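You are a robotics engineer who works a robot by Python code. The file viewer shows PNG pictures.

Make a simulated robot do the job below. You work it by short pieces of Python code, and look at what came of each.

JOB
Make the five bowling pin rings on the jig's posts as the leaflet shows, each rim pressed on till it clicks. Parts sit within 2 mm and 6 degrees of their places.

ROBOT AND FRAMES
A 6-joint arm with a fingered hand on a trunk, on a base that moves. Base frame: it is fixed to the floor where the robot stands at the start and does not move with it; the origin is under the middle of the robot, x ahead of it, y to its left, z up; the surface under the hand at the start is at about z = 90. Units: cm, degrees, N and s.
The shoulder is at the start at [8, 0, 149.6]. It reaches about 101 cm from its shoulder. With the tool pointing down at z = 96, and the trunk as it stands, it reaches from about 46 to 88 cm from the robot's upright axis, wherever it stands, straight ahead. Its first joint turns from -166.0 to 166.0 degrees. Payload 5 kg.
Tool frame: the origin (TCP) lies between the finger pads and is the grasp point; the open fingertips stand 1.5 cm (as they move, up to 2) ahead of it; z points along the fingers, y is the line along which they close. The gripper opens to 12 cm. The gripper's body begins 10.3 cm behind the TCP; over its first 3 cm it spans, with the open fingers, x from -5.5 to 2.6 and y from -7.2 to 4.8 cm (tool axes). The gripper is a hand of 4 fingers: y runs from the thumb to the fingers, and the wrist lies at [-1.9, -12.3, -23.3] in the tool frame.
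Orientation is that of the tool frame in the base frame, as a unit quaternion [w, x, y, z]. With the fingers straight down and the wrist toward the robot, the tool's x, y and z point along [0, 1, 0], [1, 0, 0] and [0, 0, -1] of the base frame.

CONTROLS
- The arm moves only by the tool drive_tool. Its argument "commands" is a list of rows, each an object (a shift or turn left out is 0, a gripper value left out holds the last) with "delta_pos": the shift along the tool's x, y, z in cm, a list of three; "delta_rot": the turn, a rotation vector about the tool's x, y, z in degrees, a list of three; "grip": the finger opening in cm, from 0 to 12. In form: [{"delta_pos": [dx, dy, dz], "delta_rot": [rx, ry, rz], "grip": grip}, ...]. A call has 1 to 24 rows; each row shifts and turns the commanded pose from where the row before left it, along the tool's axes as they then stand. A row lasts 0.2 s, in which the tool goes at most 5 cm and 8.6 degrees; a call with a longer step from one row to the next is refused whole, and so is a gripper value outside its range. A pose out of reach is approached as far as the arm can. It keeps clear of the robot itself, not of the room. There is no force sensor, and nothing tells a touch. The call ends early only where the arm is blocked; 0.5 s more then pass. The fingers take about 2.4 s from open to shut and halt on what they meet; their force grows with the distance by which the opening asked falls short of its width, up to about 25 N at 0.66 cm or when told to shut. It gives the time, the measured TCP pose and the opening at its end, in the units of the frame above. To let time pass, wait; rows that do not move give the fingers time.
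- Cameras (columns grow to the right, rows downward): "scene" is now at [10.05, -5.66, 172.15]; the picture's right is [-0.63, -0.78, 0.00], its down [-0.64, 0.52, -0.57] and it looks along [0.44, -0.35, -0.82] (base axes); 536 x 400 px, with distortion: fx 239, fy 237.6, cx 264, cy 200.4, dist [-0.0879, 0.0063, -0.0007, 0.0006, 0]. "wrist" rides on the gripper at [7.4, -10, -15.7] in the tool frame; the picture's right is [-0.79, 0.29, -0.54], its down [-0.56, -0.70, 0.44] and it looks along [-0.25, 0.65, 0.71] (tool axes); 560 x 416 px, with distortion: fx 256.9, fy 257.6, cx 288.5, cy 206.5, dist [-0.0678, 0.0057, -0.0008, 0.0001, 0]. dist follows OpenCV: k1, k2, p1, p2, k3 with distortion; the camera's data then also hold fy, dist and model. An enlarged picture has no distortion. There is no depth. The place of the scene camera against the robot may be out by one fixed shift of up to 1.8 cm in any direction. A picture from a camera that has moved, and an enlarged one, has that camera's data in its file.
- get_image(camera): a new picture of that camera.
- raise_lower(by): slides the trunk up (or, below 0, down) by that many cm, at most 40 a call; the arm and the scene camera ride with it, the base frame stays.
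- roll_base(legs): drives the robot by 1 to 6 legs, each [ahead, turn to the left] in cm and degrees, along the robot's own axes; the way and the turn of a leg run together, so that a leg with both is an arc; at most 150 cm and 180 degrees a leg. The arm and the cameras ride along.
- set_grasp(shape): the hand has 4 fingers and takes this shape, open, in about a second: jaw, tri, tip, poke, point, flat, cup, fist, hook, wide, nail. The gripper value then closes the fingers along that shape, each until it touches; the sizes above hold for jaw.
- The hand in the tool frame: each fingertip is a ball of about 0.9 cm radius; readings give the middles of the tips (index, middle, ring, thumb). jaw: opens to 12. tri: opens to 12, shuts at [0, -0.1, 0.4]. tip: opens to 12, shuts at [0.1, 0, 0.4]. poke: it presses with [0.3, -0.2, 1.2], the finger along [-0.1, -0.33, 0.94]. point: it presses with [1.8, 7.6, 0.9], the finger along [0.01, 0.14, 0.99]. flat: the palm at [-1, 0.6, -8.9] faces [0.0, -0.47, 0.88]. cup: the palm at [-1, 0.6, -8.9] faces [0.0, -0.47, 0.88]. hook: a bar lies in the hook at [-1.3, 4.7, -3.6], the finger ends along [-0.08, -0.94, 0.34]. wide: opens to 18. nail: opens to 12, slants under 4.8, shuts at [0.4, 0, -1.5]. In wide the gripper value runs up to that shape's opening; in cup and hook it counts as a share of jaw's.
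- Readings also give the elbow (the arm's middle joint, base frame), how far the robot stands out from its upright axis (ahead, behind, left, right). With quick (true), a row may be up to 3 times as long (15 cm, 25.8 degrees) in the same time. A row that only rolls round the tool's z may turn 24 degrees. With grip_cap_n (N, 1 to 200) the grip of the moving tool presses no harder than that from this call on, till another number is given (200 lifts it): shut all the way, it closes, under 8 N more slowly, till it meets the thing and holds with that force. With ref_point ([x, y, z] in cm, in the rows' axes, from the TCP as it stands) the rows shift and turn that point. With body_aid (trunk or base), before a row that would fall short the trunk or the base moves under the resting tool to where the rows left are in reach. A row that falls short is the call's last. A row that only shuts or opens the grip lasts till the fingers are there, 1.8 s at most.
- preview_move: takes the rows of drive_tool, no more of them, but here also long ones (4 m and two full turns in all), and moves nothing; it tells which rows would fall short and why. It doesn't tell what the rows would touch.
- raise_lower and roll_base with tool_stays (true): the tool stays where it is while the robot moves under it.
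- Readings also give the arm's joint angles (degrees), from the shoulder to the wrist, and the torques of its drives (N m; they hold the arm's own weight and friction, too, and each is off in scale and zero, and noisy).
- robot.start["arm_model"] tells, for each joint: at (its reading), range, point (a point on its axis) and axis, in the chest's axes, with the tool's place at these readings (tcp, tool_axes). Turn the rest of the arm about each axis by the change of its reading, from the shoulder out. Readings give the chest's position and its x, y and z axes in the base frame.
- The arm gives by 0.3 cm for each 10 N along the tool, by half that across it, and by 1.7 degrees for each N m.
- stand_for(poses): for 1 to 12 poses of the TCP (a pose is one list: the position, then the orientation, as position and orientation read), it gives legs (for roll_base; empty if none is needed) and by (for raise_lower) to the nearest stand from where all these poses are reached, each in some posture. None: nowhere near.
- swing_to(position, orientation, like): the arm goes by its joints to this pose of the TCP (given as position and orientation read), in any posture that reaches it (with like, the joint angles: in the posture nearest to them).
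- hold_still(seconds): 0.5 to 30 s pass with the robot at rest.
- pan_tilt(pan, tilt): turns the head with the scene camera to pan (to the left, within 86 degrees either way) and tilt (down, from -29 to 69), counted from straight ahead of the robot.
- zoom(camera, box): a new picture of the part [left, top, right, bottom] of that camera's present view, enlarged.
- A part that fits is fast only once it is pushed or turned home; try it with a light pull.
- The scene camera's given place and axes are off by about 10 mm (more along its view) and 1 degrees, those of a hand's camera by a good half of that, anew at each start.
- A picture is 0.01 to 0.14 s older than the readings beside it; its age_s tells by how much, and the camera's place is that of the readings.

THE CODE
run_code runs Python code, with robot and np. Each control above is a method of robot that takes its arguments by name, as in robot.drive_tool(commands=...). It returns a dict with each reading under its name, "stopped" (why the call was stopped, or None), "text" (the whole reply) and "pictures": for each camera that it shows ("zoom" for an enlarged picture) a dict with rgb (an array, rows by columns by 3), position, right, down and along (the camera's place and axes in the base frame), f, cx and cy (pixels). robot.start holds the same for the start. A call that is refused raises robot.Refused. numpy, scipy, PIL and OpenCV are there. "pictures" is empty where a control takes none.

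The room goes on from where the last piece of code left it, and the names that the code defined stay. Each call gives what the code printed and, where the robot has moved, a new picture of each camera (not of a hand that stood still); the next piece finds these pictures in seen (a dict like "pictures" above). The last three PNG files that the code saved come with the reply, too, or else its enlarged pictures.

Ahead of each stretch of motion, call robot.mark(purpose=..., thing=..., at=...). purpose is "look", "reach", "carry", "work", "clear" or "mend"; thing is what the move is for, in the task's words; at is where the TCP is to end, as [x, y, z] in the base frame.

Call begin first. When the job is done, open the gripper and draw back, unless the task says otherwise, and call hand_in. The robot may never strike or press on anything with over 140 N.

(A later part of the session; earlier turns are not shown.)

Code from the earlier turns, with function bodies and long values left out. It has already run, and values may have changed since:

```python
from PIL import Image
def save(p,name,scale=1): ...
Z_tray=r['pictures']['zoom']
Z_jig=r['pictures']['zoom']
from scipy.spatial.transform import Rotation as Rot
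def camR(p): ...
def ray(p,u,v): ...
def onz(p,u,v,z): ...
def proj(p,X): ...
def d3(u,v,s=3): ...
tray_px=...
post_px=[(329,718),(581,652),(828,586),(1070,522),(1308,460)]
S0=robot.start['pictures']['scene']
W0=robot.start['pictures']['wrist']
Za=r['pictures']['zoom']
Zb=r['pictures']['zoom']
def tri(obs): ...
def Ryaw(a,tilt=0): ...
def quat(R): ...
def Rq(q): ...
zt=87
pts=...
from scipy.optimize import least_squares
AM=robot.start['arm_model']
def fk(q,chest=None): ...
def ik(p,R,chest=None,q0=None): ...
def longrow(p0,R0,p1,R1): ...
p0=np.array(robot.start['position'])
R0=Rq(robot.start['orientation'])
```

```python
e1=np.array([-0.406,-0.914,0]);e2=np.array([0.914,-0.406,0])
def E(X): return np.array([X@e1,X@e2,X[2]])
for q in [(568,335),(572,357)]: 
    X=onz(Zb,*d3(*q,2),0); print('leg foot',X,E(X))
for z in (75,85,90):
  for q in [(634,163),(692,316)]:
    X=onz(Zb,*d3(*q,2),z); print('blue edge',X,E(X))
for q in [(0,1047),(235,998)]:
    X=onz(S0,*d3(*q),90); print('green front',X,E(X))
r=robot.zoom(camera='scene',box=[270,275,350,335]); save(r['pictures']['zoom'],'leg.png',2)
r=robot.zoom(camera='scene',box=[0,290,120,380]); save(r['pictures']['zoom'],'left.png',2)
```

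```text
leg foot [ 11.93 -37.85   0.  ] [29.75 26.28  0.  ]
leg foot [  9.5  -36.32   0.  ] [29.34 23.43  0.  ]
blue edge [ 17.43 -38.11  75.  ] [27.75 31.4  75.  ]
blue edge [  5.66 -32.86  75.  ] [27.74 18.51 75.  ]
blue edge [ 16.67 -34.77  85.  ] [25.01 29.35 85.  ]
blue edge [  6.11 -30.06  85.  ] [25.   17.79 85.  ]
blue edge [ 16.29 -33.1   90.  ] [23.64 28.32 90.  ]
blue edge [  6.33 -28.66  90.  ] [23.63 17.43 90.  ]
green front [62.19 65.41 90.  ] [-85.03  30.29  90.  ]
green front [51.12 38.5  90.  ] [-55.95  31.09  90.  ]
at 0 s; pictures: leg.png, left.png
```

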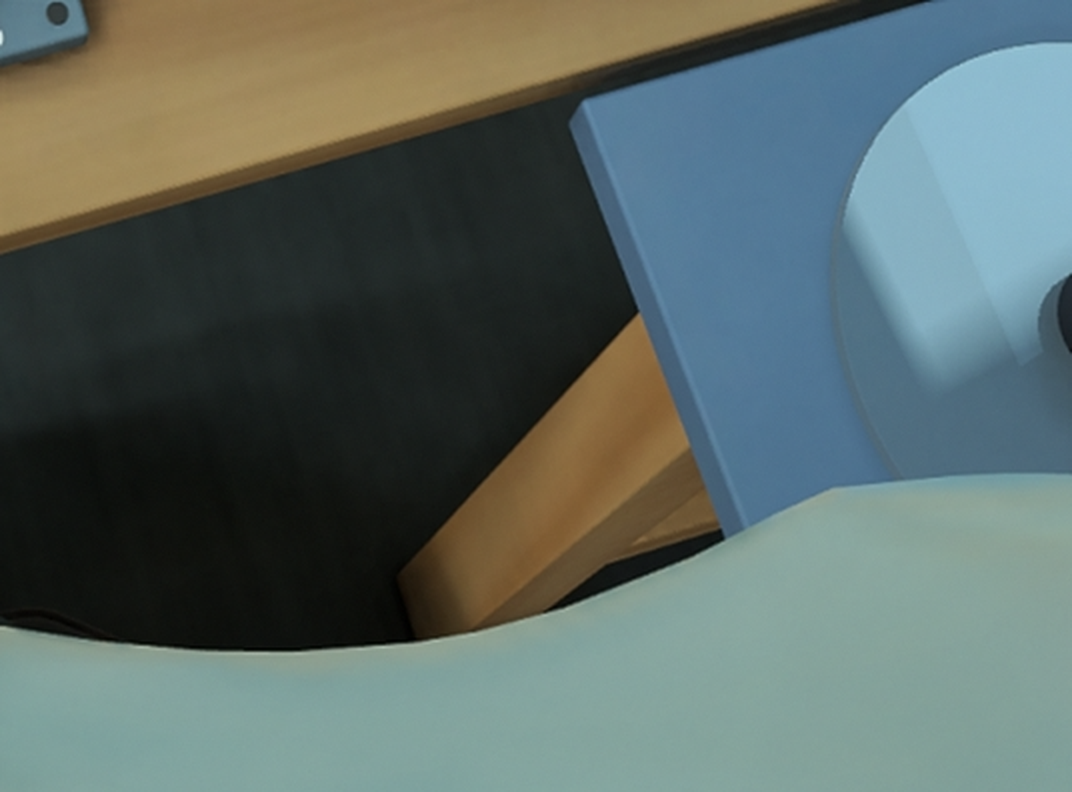

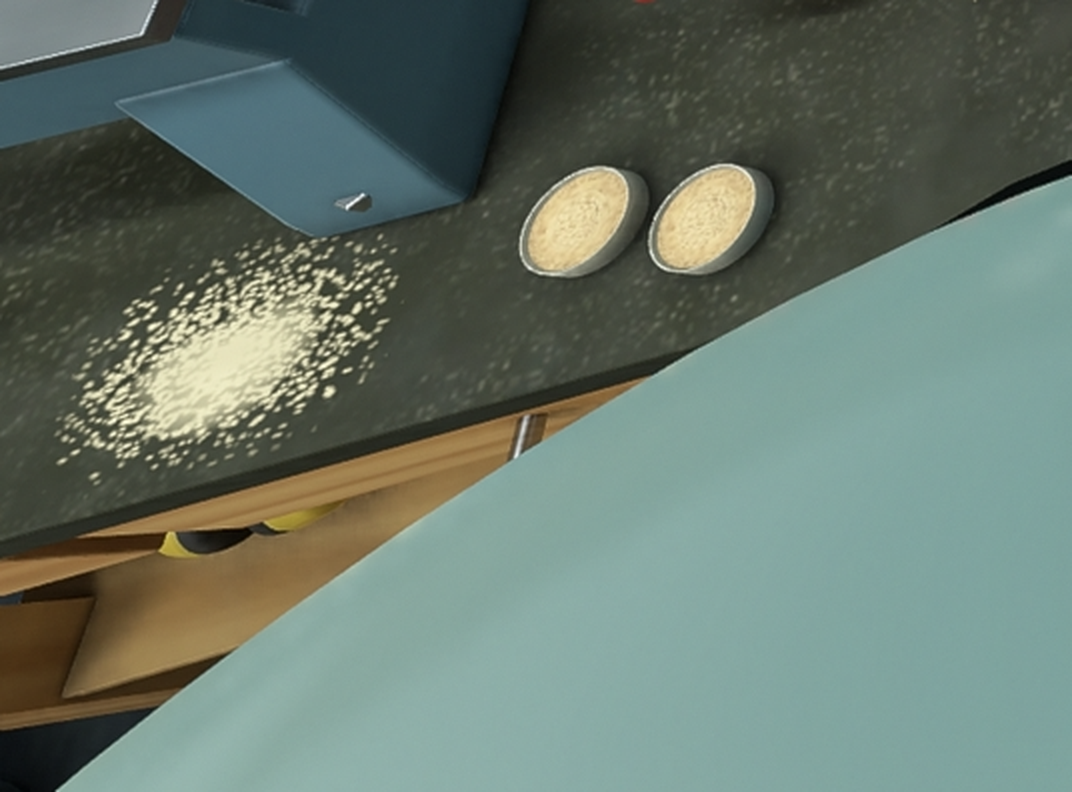

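```python
r=robot.zoom(camera='scene',box=[225,280,315,340]); Zf=r['pictures']['zoom']
a=np.asarray(Zf['rgb']).astype(float)/255
Image.fromarray((np.clip(a*3,0,1)**0.6*255).astype(np.uint8)).resize((a.shape[1]*3,a.shape[0]*3),Image.LANCZOS).save('floor.png')
for q in [(420,349),(445,354),(380,335),(300,298),(240,268),(500,362)]:
    print(q,[onz(Zb,*d3(*q,2),z).round(1).tolist() for z in (0,30,145)])
```

```text
(420, 349) [[24.1, -19.8, 0.0], [21.7, -17.4, 30.0], [12.3, -7.9, 145.0]]
(445, 354) [[21.3, -22.2, 0.0], [19.4, -19.4, 30.0], [11.8, -8.3, 145.0]]
(380, 335) [[29.2, -16.4, 0.0], [25.9, -14.5, 30.0], [13.1, -7.4, 145.0]]
(300, 298) [[40.6, -10.2, 0.0], [35.2, -9.4, 30.0], [14.9, -6.4, 145.0]]
(240, 268) [[49.6, -5.5, 0.0], [42.7, -5.6, 30.0], [16.3, -5.6, 145.0]]
(500, 362) [[15.6, -27.8, 0.0], [14.6, -23.9, 30.0], [10.9, -9.1, 145.0]]
at 0 s; pictures: floor.png
```

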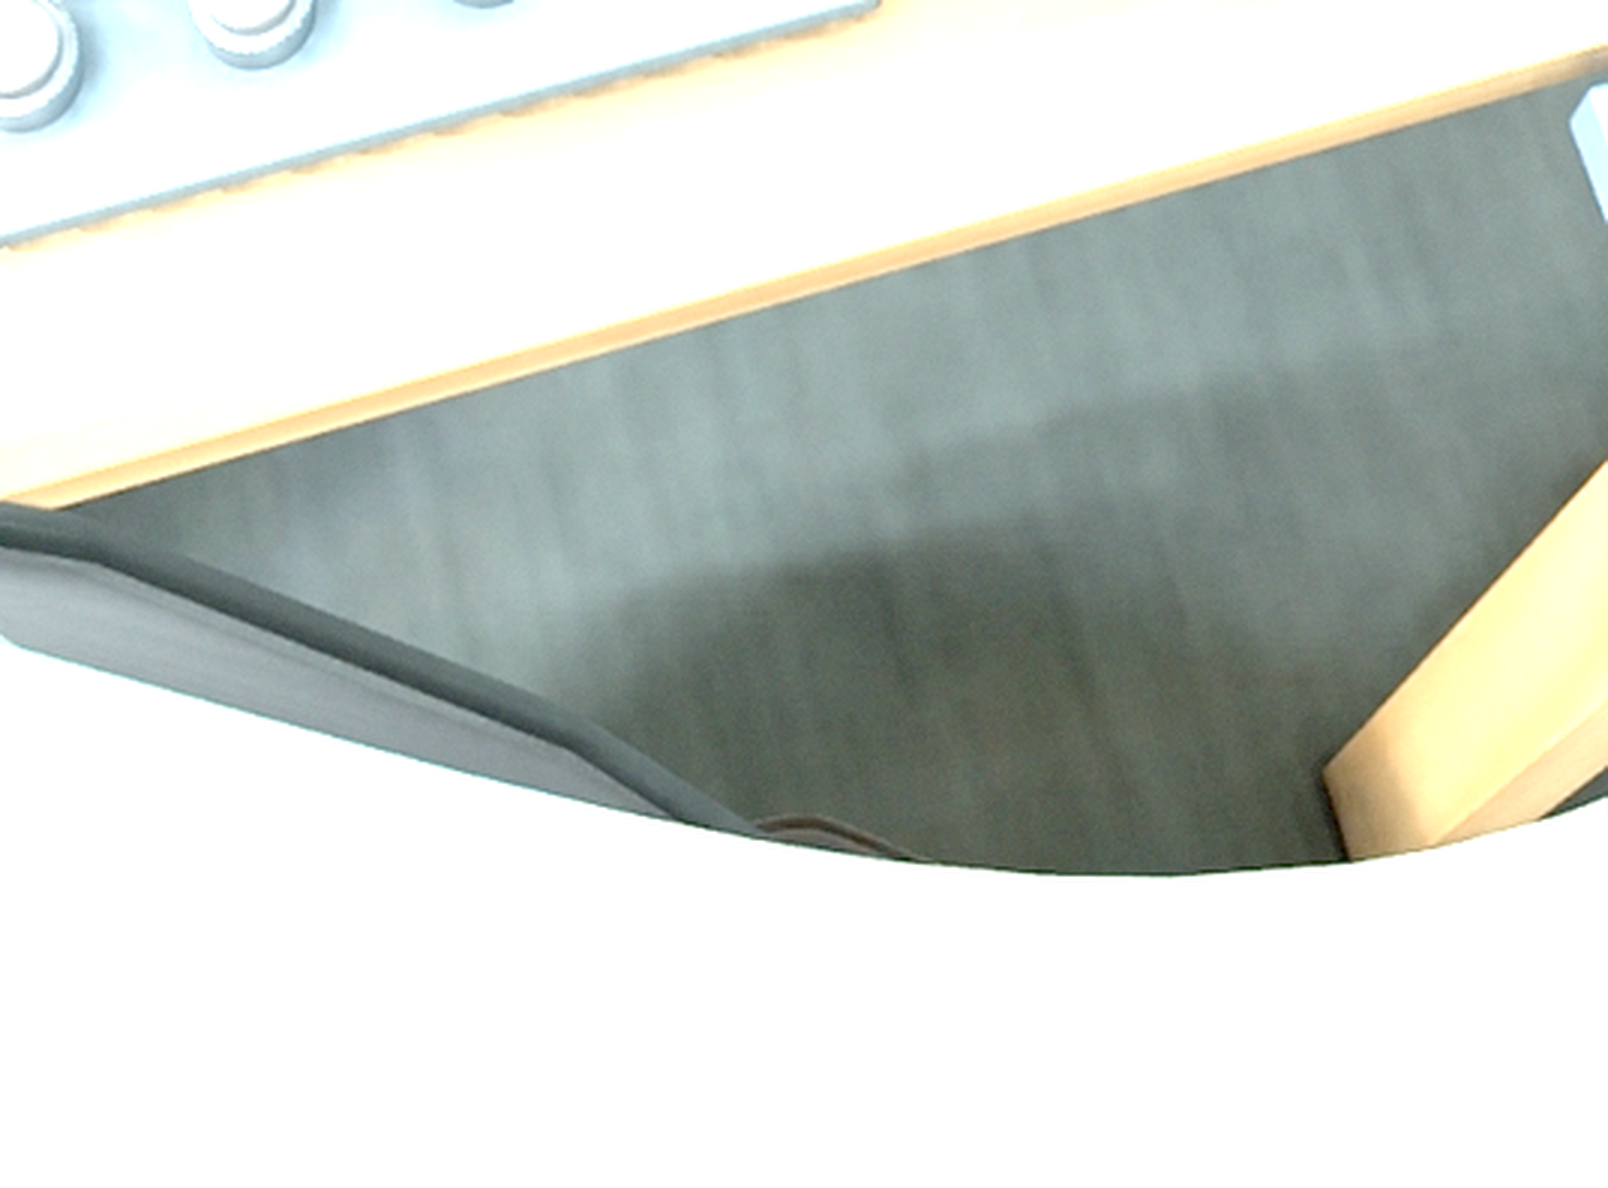

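```python
robot.mark(purpose='reach',thing='silver core for post 1',at=[46,-14,95])
r=robot.set_grasp(shape='tip'); print(r['text'])
print('pin head',tri([(W0,*d3(1400,430)),(S0,*d3(252,412))]))
r2=robot.zoom(camera='scene',box=[0,130,130,228]); save(r2['pictures']['zoom'],'hand.png',2)
save(robot.get_image(camera='wrist')['pictures']['wrist'],'w.png',2)
```

```text
time_s: 0.9
position: [70.33, 12.67, 115.17]
orientation: [0.0, 0.707, 0.707, 0.0]
width: 11.59
shape: tip
fingertips: [[0.02, 6.37, 0.42], [-1.28, -0.32, -4.98], [-3.3, -0.74, -6.32], [-0.05, -7.01, 0.15]]
joint angles: [-12.2, 31.6, 0.0, 104.1, -7.4, -99.2, 8.6]
joint torques: [2.54, 23.77, -0.76, 7.16, 0.09, 1.5, 0.2]
elbow: [32.06, 5.38, 116.53]
trunk travel left (down, up): [-77.5, 6.5]
robot x, y, heading: [-0.25, 0.2, 0.0]
stands out: [77.9, 29.6, 33.8, 33.8]
chest position: [0.15, -0.08, 149.56]
chest axes: [[1.0, 0.0, 0.0], [0.0, 1.0, 0.0], [0.0, 0.0, 1.0]]
head pan, tilt: [-38.9, 55.5]
pin head (array([ 87.7 ,   2.71, 125.77]), [np.float64(0.6), np.float64(0.6)])
at 1 s; pictures: scene, wrist, hand.png, w.png
```

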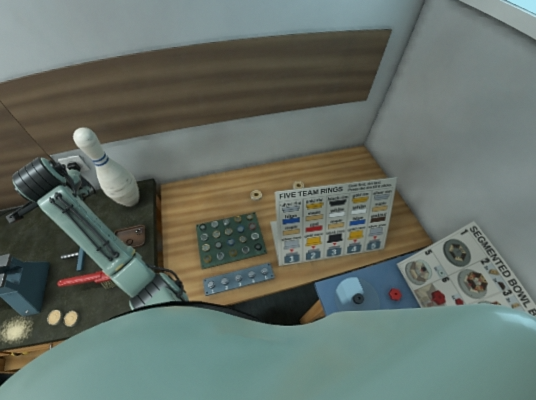

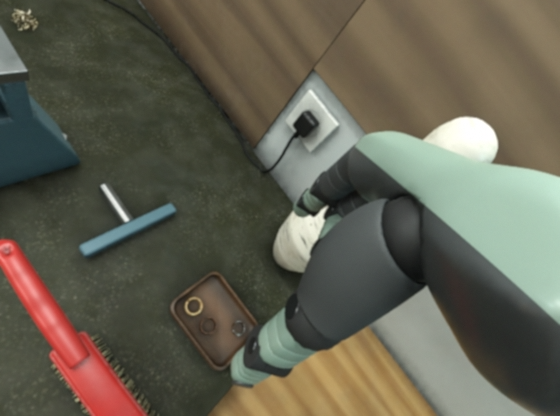

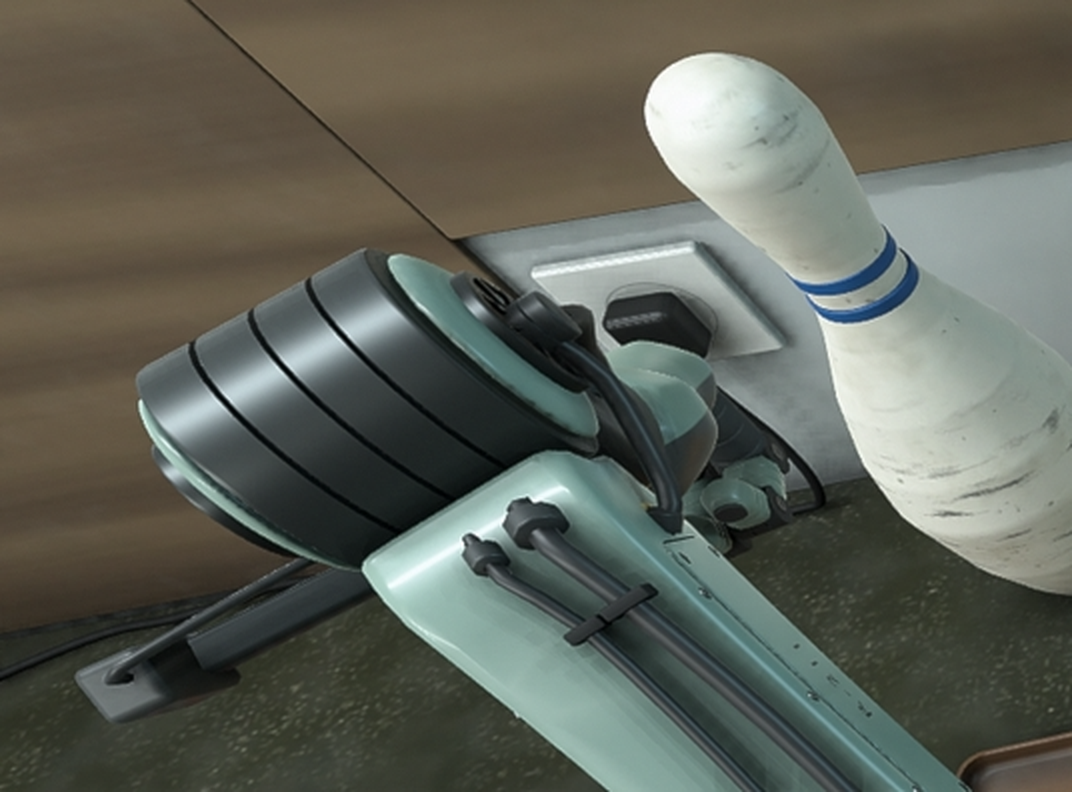

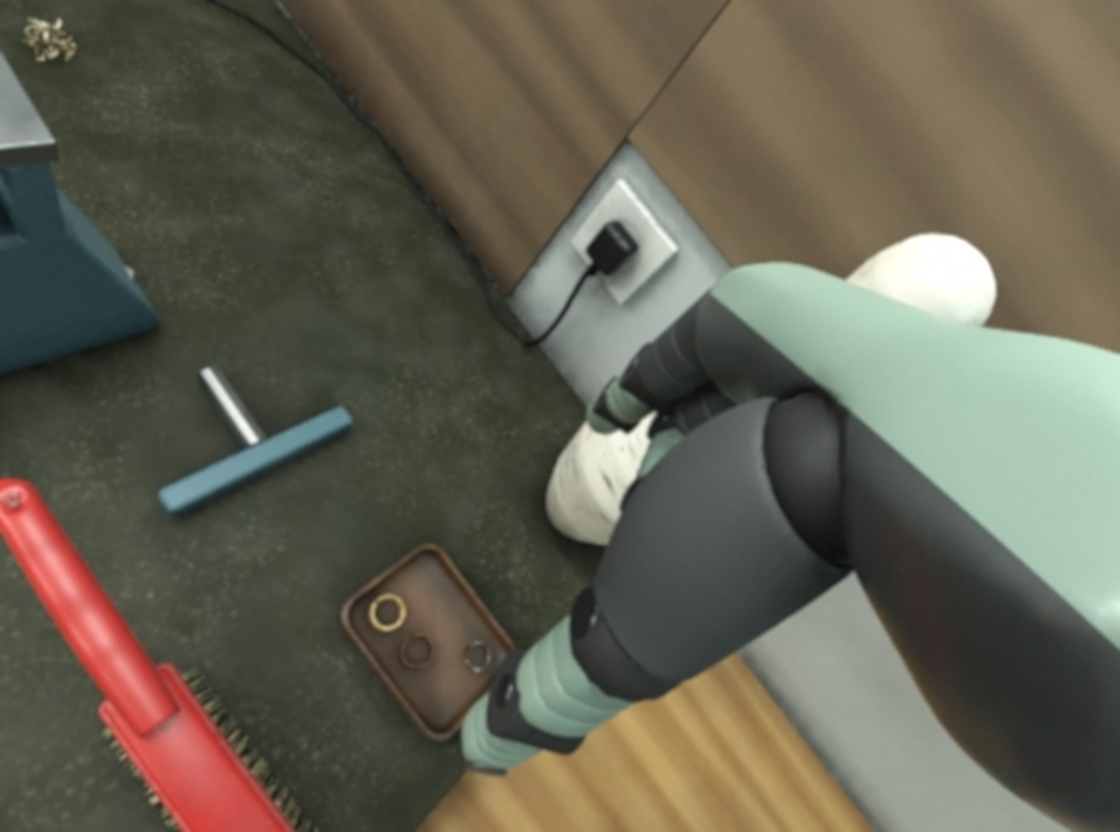

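```python
def ikb(p,R,base,head,dz):
    Rb=Rot.from_euler('z',head,degrees=True).as_matrix()
    return ik(Rb.T@(np.array(p)-np.r_[base,0]),Rb.T@R,chest=[0.17,-0.07,149.56+dz])
for back,dz in [(8,-8),(10,-5),(10,-10),(12,-10),(14,-10),(12,-6)]:
    base=(-back*e2)[:2]
    for tilt in (0,-10):
        R=Ryaw(-69,tilt); out=[]
        for p in pts:
            for h in (0,6):
                q,c,P=ikb(p+[0,0,h],R,base,-26,dz); out.append([q[1],q[3],q[5],c,P[3][2],P[3][0]])
        o=np.array(out); print(back,dz,tilt,'q2 min %.0f  q4 %.0f..%.0f q6 min %.0f cost %.2f elbow z %.0f, x %.0f..%.0f'%(o[:,0].min(),o[:,1].min(),o[:,1].max(),o[:,2].min(),o[:,3].max(),o[:,4].min(),o[:,5].min(),o[:,5].max()))
```

```text
8 -8 0 q2 min -12  q4 78..133 q6 min -110 cost 0.00 elbow z 101, x 3..28
8 -8 -10 q2 min -8  q4 68..128 q6 min -117 cost 0.00 elbow z 101, x 6..31
10 -5 0 q2 min -11  q4 68..126 q6 min -105 cost 0.00 elbow z 104, x 4..29
10 -5 -10 q2 min -6  q4 57..122 q6 min -112 cost 0.00 elbow z 104, x 7..32
10 -10 0 q2 min -9  q4 76..132 q6 min -112 cost 0.00 elbow z 99, x 6..30
10 -10 -10 q2 min -4  q4 66..128 q6 min -118 cost 0.00 elbow z 99, x 9..33
12 -10 0 q2 min -6  q4 71..129 q6 min -111 cost 0.00 elbow z 99, x 8..32
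12 -10 -10 q2 min -2  q4 59..125 q6 min -117 cost 0.00 elbow z 99, x 11..35
14 -10 0 q2 min -3  q4 65..126 q6 min -109 cost 0.00 elbow z 99, x 10..34
14 -10 -10 q2 min 1  q4 52..122 q6 min -115 cost 0.00 elbow z 99, x 13..36
12 -6 0 q2 min -7  q4 65..125 q6 min -105 cost 0.00 elbow z 103, x 7..31
12 -6 -10 q2 min -3  q4 52..120 q6 min -112 cost 0.00 elbow z 103, x 10..34
at 1 s; pictures: none, as the robot has not moved
```

```python
for back,dz in [(13,0),(12,0)]:
    base=(-back*e2)[:2]
    for tilt in (0,-8):
        R=Ryaw(-69,tilt); out=[]
        for p in pts:
            for h in (0,6):
                q,c,P=ikb(p+[0,0,h],R,base,-26,dz); out.append([q[1],q[3],q[5],c,P[3][2],P[3][0]])
        o=np.array(out); print(back,dz,tilt,'q2 min %.0f  q4 %.0f..%.0f q6 min %.0f cost %.2f elbow z %.0f, x %.0f..%.0f'%(o[:,0].min(),o[:,1].min(),o[:,1].max(),o[:,2].min(),o[:,3].max(),o[:,4].min(),o[:,5].min(),o[:,5].max()))
robot.mark(purpose='reach',thing='parts tray and jig (stand back so that both are in reach)',at=[57,-14.6,115])
r=robot.roll_base(legs=[[-3,-26],[-10,0]]); print(r['text']); last=r
```

```text
13 0 0 q2 min -7  q4 49..115 q6 min -96 cost 0.00 elbow z 109, x 7..33
13 0 -8 q2 min -4  q4 34..112 q6 min -102 cost 0.00 elbow z 109, x 9..36
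12 0 0 q2 min -9  q4 52..117 q6 min -97 cost 0.00 elbow z 109, x 6..32
12 0 -8 q2 min -5  q4 40..114 q6 min -103 cost 0.00 elbow z 109, x 8..35
time_s: 4.1
position: [56.42, -15.04, 115.39]
orientation: [0.001, 0.851, 0.525, 0.001]
width: 11.59
shape: tip
fingertips: [[0.02, 6.37, 0.42], [-1.19, -0.46, -5.63], [-3.24, -0.78, -6.61], [-0.05, -7.01, 0.15]]
joint angles: [-12.1, 31.7, 0.0, 104.0, -7.4, -99.2, 8.6]
joint torques: [1.02, 23.15, -1.79, 7.94, -0.08, 1.5, 0.24]
elbow: [19.2, -4.45, 117.05]
trunk travel left (down, up): [-77.5, 6.5]
robot x, y, heading: [-11.76, 5.28, -26.6]
stands out: [77.8, 29.6, 33.8, 33.8]
chest position: [-12.02, 5.3, 149.52]
chest axes: [[0.8936, -0.4489, 0.0015], [0.4489, 0.8936, -0.0001], [-0.0013, 0.0008, 1.0]]
head pan, tilt: [-38.9, 55.5]
at 4 s; pictures: scene, wrist
```

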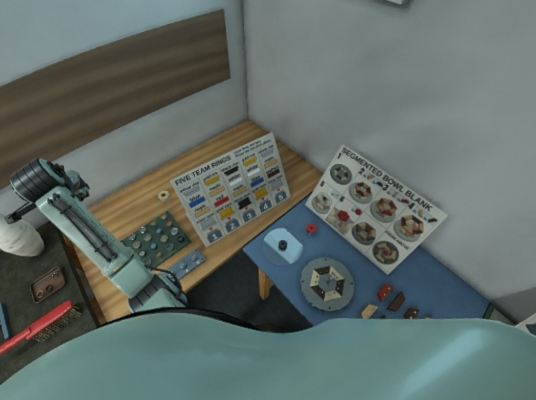

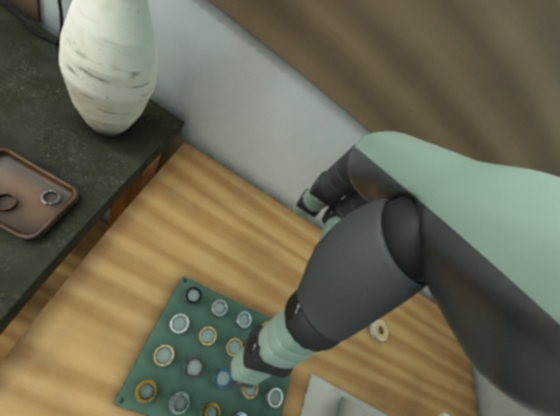

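```python
np.set_printoptions(precision=3,suppress=True,linewidth=170)
LOG={}
def pose_of(r): return np.array(r['position'],float),Rq(r['orientation'])
def wz(box,name=None,scale=2,cam='wrist'):
    r=robot.zoom(camera=cam,box=[float(b) for b in box]); p=dict(r['pictures']['zoom']); p['cam']=cam
    p['tcp'],p['Rt']=pose_of(last)
    if name: LOG[name]=p; save(p,name+'.png',scale)
    return p
W1=dict(seen['wrist']); print({k:v for k,v in W1.items() if k!='rgb'})
p=wz([110,270,300,415],'w1',3); print({k:v for k,v in p.items() if k!='rgb'},p['rgb'].shape)
p=wz([118,200,228,282],'s1',3,'scene'); print({k:v for k,v in p.items() if k!='rgb'})
```

```text
{'position': array([ 50.69,  -4.02, 131.02]), 'right': array([-0.097, -0.835,  0.542]), 'down': array([-0.876, -0.186, -0.444]), 'along': array([ 0.472, -0.518, -0.713]), 'f': 256.9, 'cx': 288.5, 'cy': 206.5, 'fy': 257.6, 'dist': array([-0.068,  0.006, -0.001,  0.   ,  0.   ]), 'model': 'radial', 'age_s': 0.04}
{'position': array([ 50.69,  -4.02, 131.02]), 'right': array([-0.097, -0.835,  0.542]), 'down': array([-0.876, -0.186, -0.444]), 'along': array([ 0.472, -0.518, -0.713]), 'f': 650.1, 'cx': 511.0, 'cy': -161.2, 'age_s': 0.04, 'cam': 'wrist', 'tcp': array([ 56.42, -15.04, 115.39]), 'Rt': array([[ 0.449,  0.894,  0.003],
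       [ 0.894, -0.449, -0.001],
       [ 0.001,  0.003, -1.   ]])} (414, 560, 3)
{'position': array([ -5.65,  -4.26, 172.17]), 'right': array([-0.91 , -0.414, -0.001]), 'down': array([-0.341,  0.75 , -0.567]), 'along': array([ 0.235, -0.516, -0.824]), 'f': 1090.8, 'cx': 700.1, 'cy': 1.8, 'age_s': 0.037, 'cam': 'scene', 'tcp': array([ 56.42, -15.04, 115.39]), 'Rt': array([[ 0.449,  0.894,  0.003],
       [ 0.894, -0.449, -0.001],
       [ 0.001,  0.003, -1.   ]])}
at 4 s; pictures: w1.png, s1.png
```

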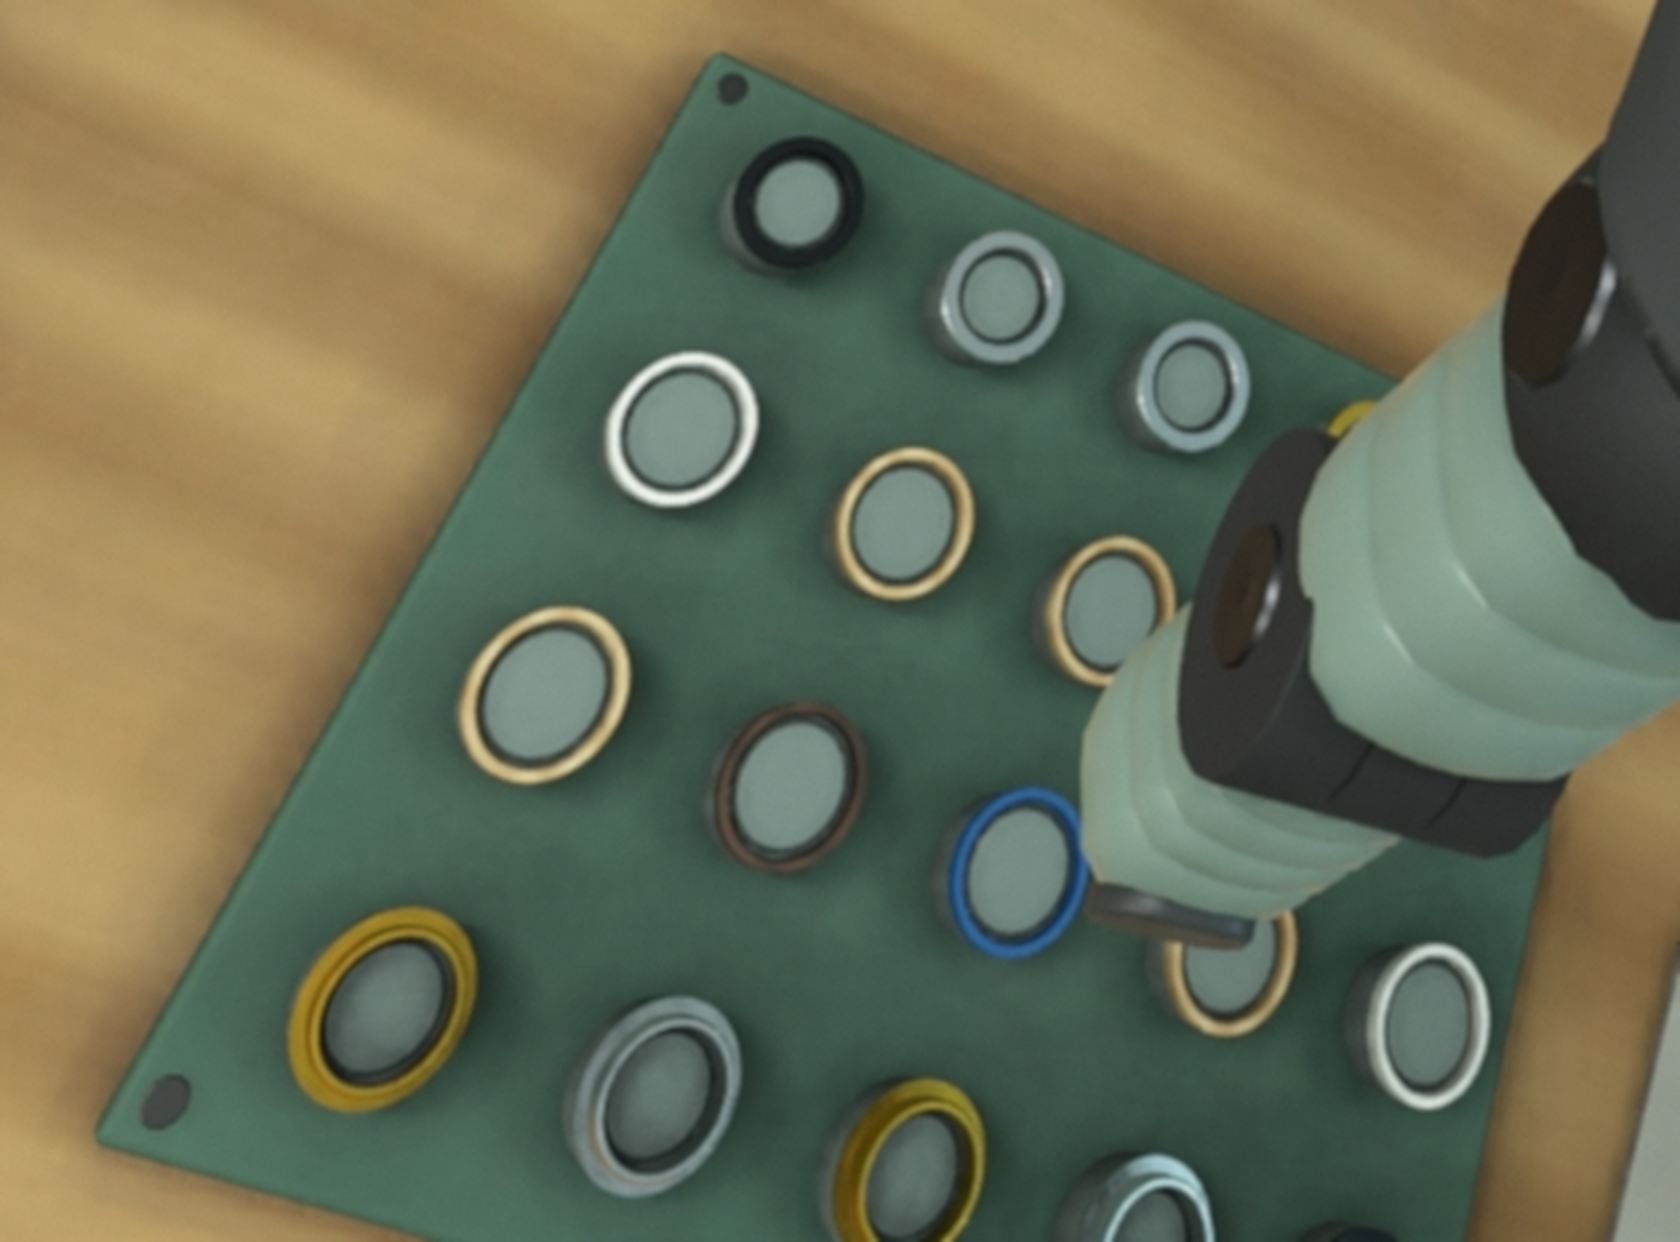

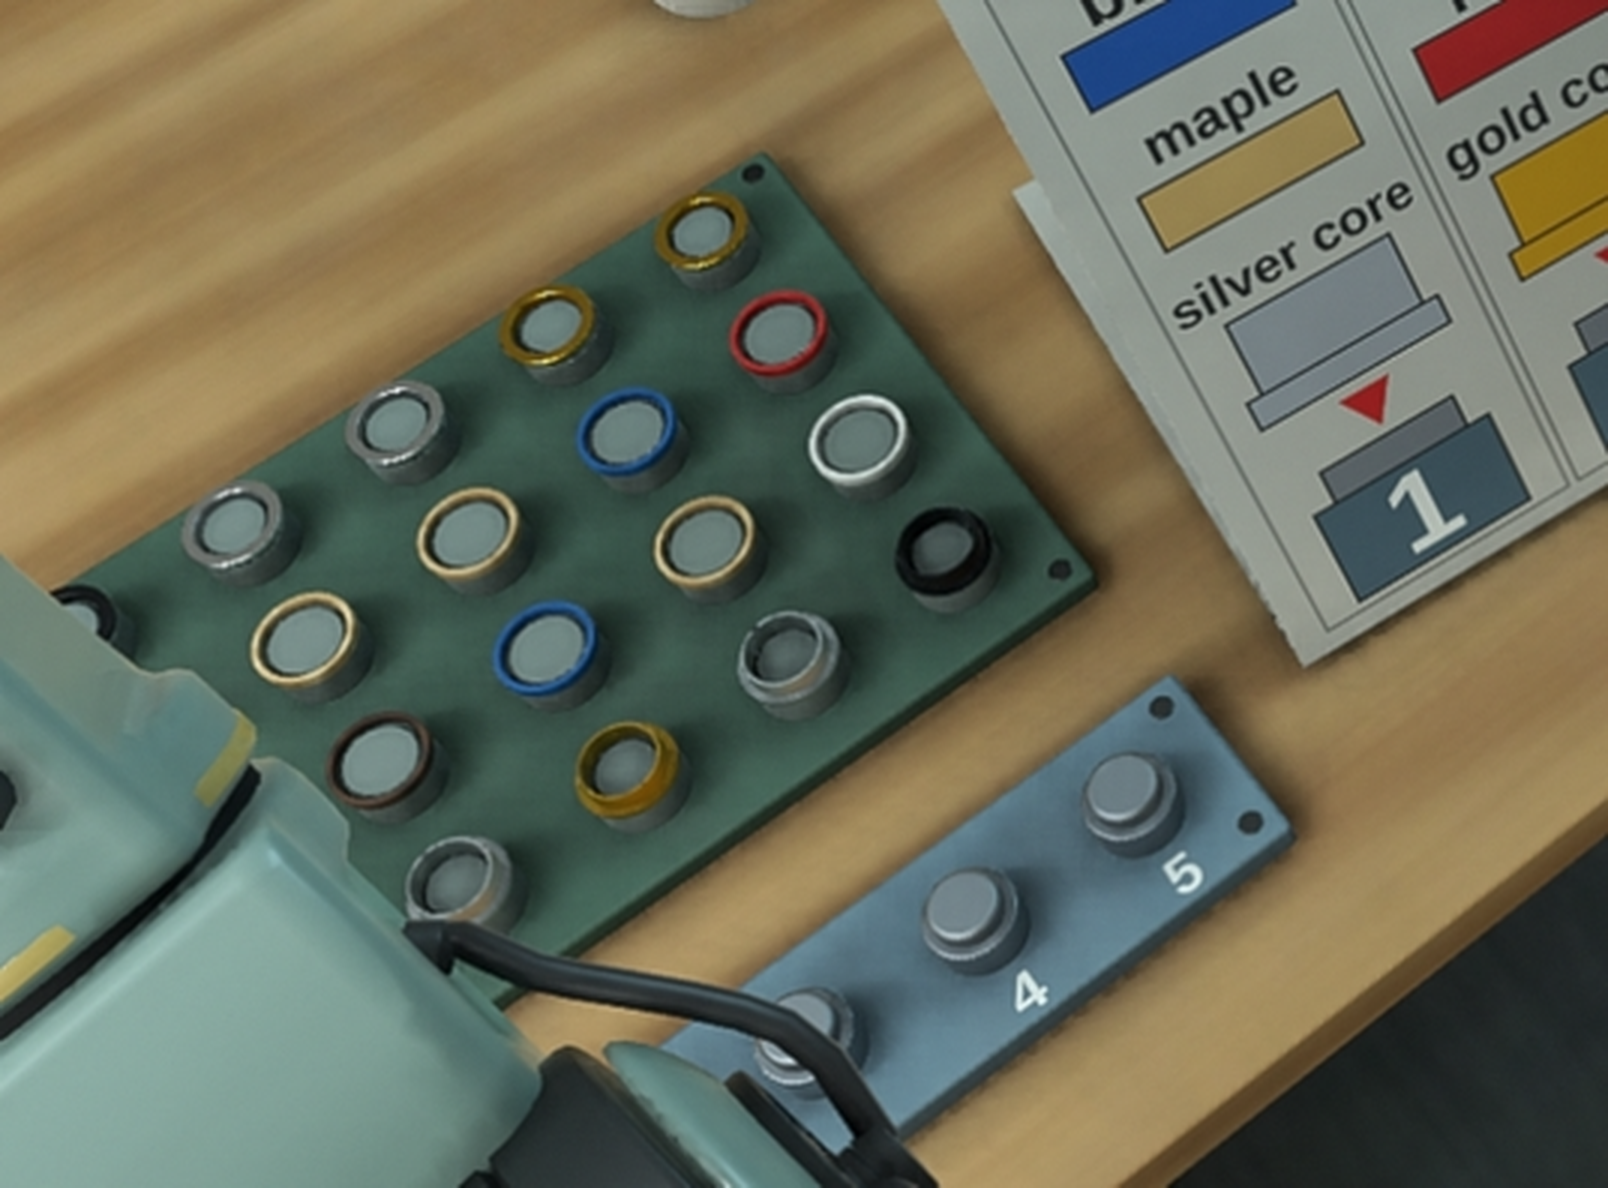

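```python
w1=LOG['w1'];s1=LOG['s1']
wp={('b2',0):(681,428),('b2',1):(903,523),('b2',2):(1112,611),('b1',0):(545,694),('b1',1):(791,786),('b1',2):(1019,872),('b1',4):(1428,1025),('r',0):(798,203),('r',1):(1002,296),('r',2):(1192,386)}
sp={('b2',1):(303,639),('b2',2):(468,534),('b1',1):(378,760),('b1',2):(545,648),('b1',4):(858,437),('r',1):(232,526),('r',2):(395,424)}
for k in wp:
    o=[(w1,*d3(*wp[k])),(Z_tray,*d3(*tray_px[k[0]][k[1]]))]
    a=tri(o)
    s=''
    if k in sp: s=str(tri([o[0],(s1,*d3(*sp[k]))]))+str(tri([o[1],(s1,*d3(*sp[k]))]))
    print(k,a,s.replace('np.float64',''))
print(tri([(w1,*d3(732,89)),(Z_tray,*d3(165,333))]),tri([(w1,*d3(165,1101)),(Z_tray,*d3(260,1095))]))
```

```text
('b2', 0) (array([ 54.377, -12.489,  90.943]), [np.float64(0.15), np.float64(0.15)]) 
('b2', 1) (array([ 52.634, -16.717,  90.555]), [np.float64(0.23), np.float64(0.23)]) (array([ 52.578, -16.543,  90.947]), [(0.17), (0.17)])(array([ 52.242, -16.709,  91.514]), [(0.09), (0.09)])
('b2', 2) (array([ 50.86 , -21.016,  90.248]), [np.float64(0.29), np.float64(0.29)]) (array([ 50.808, -20.797,  90.631]), [(0.22), (0.22)])(array([ 50.583, -21.014,  91.123]), [(0.1), (0.1)])
('b1', 0) (array([ 50.467, -10.762,  90.65 ]), [np.float64(0.07), np.float64(0.07)]) 
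('b1', 1) (array([ 48.678, -15.001,  90.345]), [np.float64(0.16), np.float64(0.16)]) (array([ 48.668, -14.836,  90.683]), [(0.08), (0.08)])(array([ 48.31 , -14.943,  91.257]), [(0.1), (0.1)])
('b1', 2) (array([ 46.857, -19.259,  90.104]), [np.float64(0.22), np.float64(0.22)]) (array([ 46.859, -19.087,  90.455]), [(0.18), (0.18)])(array([ 46.499, -19.216,  91.133]), [(0.08), (0.08)])
('b1', 4) (array([ 43.161, -27.904,  89.578]), [np.float64(0.32), np.float64(0.32)]) (array([ 43.211, -27.668,  90.039]), [(0.33), (0.33)])(array([ 42.655, -27.684,  91.286]), [(0.05), (0.05)])
('r', 0) (array([ 58.183, -14.17 ,  91.328]), [np.float64(0.21), np.float64(0.21)]) 
('r', 1) (array([ 56.575, -18.456,  90.775]), [np.float64(0.29), np.float64(0.29)]) (array([ 56.461, -18.254,  91.124]), [(0.2), (0.2)])(array([ 56.476, -18.536,  91.245]), [(0.11), (0.11)])
('r', 2) (array([ 54.837, -22.731,  90.419]), [np.float64(0.35), np.float64(0.35)]) (array([ 54.734, -22.516,  90.78 ]), [(0.28), (0.28)])(array([ 54.734, -22.824,  91.017]), [(0.09), (0.09)])
(array([ 60.463, -12.946,  90.462]), [np.float64(0.19), np.float64(0.19)]) (array([45.737, -6.385, 88.998]), [np.float64(0.06), np.float64(0.06)])
at 4 s; pictures: none, as the robot has not moved
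```

```python
HIST=[]
def rows_for(path,Rs,grips,p0,R0):
    rows=[];p,R=p0,R0
    for pn,Rn,g in zip(path,Rs,grips):
        row=longrow(p,R,pn,Rn)
        if g is not None: row['grip']=float(g)
        rows.append(row);p,R=pn,Rn
    return rows
def drive(rows,**kw):
    global last
    r=robot.drive_tool(commands=rows,**kw); last=r; HIST.append({k:v for k,v in r.items() if k not in('pictures','text')})
    if r['stopped']: print('STOPPED',r['stopped'])
    return r
def ease(t): return 0.5*(t+ (3*t*t-2*t**3))
def goto(p1,R1=None,via=(),grip=None,g0=None,step=3.5,n=None,blend=1.5,**kw):
    p0,R0=pose_of(last); R1=R0 if R1 is None else R1
    P=[p0]+[np.array(v,float) for v in via]+[np.array(p1,float)]
    # polyline with rounded corners
    D=[P[0]]
    for i in range(1,len(P)-1):
        a,b,c=P[i-1],P[i],P[i+1]
        la,lc=np.linalg.norm(b-a),np.linalg.norm(c-b)
        s=b+(a-b)/la*min(blend,la/2); e=b+(c-b)/lc*min(blend,lc/2)
        for t in np.linspace(0,1,9): D.append((1-t)**2*s+2*t*(1-t)*b+t*t*e)
    D.append(P[-1]); D=np.array(D); S=np.r_[0,np.cumsum(np.linalg.norm(np.diff(D,axis=0),axis=1)+1e-9)]
    rv=Rot.from_matrix(R0.T@R1).as_rotvec()
    if n is None: n=int(max(1,np.ceil(S[-1]*1.25/step),np.ceil(np.degrees(np.linalg.norm(rv))*1.25/7.5)))
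    ts=[ease((i+1)/n) for i in range(n)]
    path=[np.array([np.interp(t*S[-1],S,D[:,k]) for k in range(3)]) for t in ts]
    Rs=[R0@Rot.from_rotvec(rv*t).as_matrix() for t in ts]
    grips=[None]*n
    if grip is not None: grips=[grip]*n
    r=drive(rows_for(path,Rs,grips,p0,R0),**kw)
    p,R=pose_of(r)
    print('t %.1f'%r['time_s'],'at',p,'err',p-p1,'rot err',np.degrees(Rot.from_matrix(R@R1.T).as_rotvec()).round(2),'w',r['width'],'tips',r['fingertips'][0],r['fingertips'][3])
    return r
RW=Ryaw(-69,0)
robot.mark(purpose='reach',thing='silver core for post 1',at=[44.8,-13.3,91])
r=goto([46.5,-13.6,102],RW,grip=4.0)
print(r['text'])
```

```text
t 6.1 at [ 46.78 -13.74 102.  ] err [ 0.28 -0.14  0.  ] rot err [-0.11 -0.02 -0.02] w 3.55 tips [0.17, 1.96, 0.36] [0.11, -2.39, 0.34]
time_s: 6.1
position: [46.78, -13.74, 102.0]
orientation: [0.001, 0.983, 0.182, 0.0]
width: 3.55
shape: tip
fingertips: [[0.17, 1.96, 0.36], [-1.15, -0.37, -5.74], [-3.31, -0.81, -6.67], [0.11, -2.39, 0.34]]
joint angles: [-21.1, 15.1, 0.0, 105.6, -33.2, -100.0, 51.4]
joint torques: [1.43, 18.39, -0.83, 8.22, -0.88, 0.84, 0.27]
elbow: [9.54, 0.11, 111.11]
joints allow a turn about the tool's z of: [30.0, -140.0]
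trunk travel left (down, up): [-77.5, 6.5]
robot x, y, heading: [-11.75, 5.27, -26.6]
stands out: [66.1, 29.6, 33.8, 33.8]
chest position: [-11.85, 5.23, 149.57]
chest axes: [[0.8937, -0.4488, 0.0], [0.4488, 0.8937, 0.0], [-0.0001, 0.0, 1.0]]
head pan, tilt: [-38.9, 55.5]
at 6 s; pictures: scene, wrist
```

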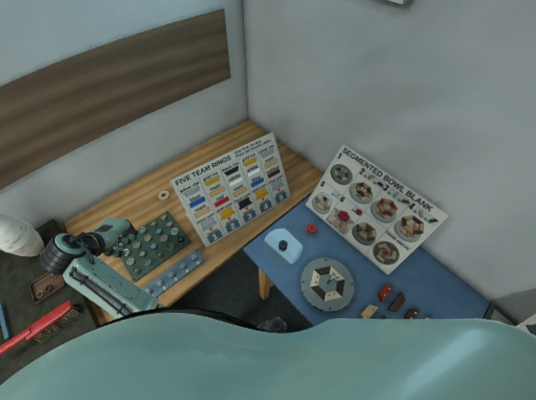

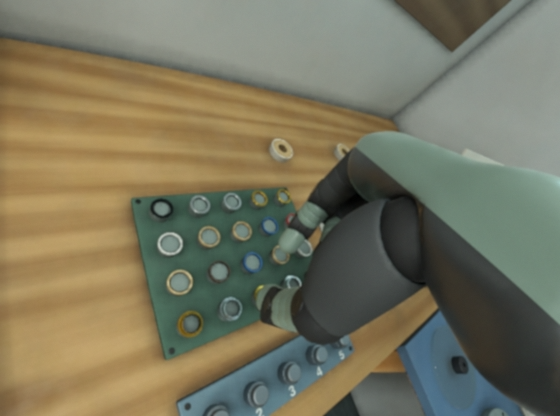

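```python
r=robot.get_image(camera='wrist'); print(r['text'], r.keys())
r=robot.hold_still(seconds=0.5); print(r['text']); last=r
p=wz([120,180,320,365],'w2',3); print({k:v for k,v in p.items() if k!='rgb'})
p=wz([165,315,365,416],'w2j',3)
p=wz([235,222,328,340],'w2f',3)
```

```text
taken dict_keys(['stopped', 'text', 'taken', 'pictures'])
time_s: 6.6
position: [46.83, -13.78, 101.88]
orientation: [0.001, 0.983, 0.183, -0.001]
width: 3.87
shape: tip
fingertips: [[0.03, 2.94, 0.55], [-1.1, -0.38, -5.55], [-3.21, -0.89, -6.64], [-0.02, -3.07, 0.43]]
joint angles: [-21.0, 15.0, 0.0, 105.6, -33.2, -100.0, 51.3]
joint torques: [1.93, 19.19, -1.08, 8.82, -0.89, 0.93, 0.21]
elbow: [9.54, 0.11, 111.11]
trunk travel left (down, up): [-77.5, 6.5]
robot x, y, heading: [-11.75, 5.27, -26.6]
stands out: [66.1, 29.6, 33.8, 33.8]
chest position: [-11.85, 5.23, 149.57]
chest axes: [[0.8937, -0.4487, 0.0], [0.4487, 0.8937, 0.0], [0.0, 0.0, 1.0]]
head pan, tilt: [-38.9, 55.5]
{'position': array([ 50.11,  -1.72, 117.52]), 'right': array([-0.632, -0.552,  0.544]), 'down': array([-0.775,  0.452, -0.443]), 'along': array([-0.001, -0.701, -0.713]), 'f': 544.2, 'cx': 435.2, 'cy': 57.4, 'age_s': 0.024, 'cam': 'wrist', 'tcp': array([ 46.83, -13.78, 101.88]), 'Rt': array([[ 0.933,  0.36 , -0.002],
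       [ 0.36 , -0.933, -0.002],
       [-0.002,  0.002, -1.   ]])}
at 7 s; pictures: scene, wrist, w2.png, w2j.png, w2f.png
```

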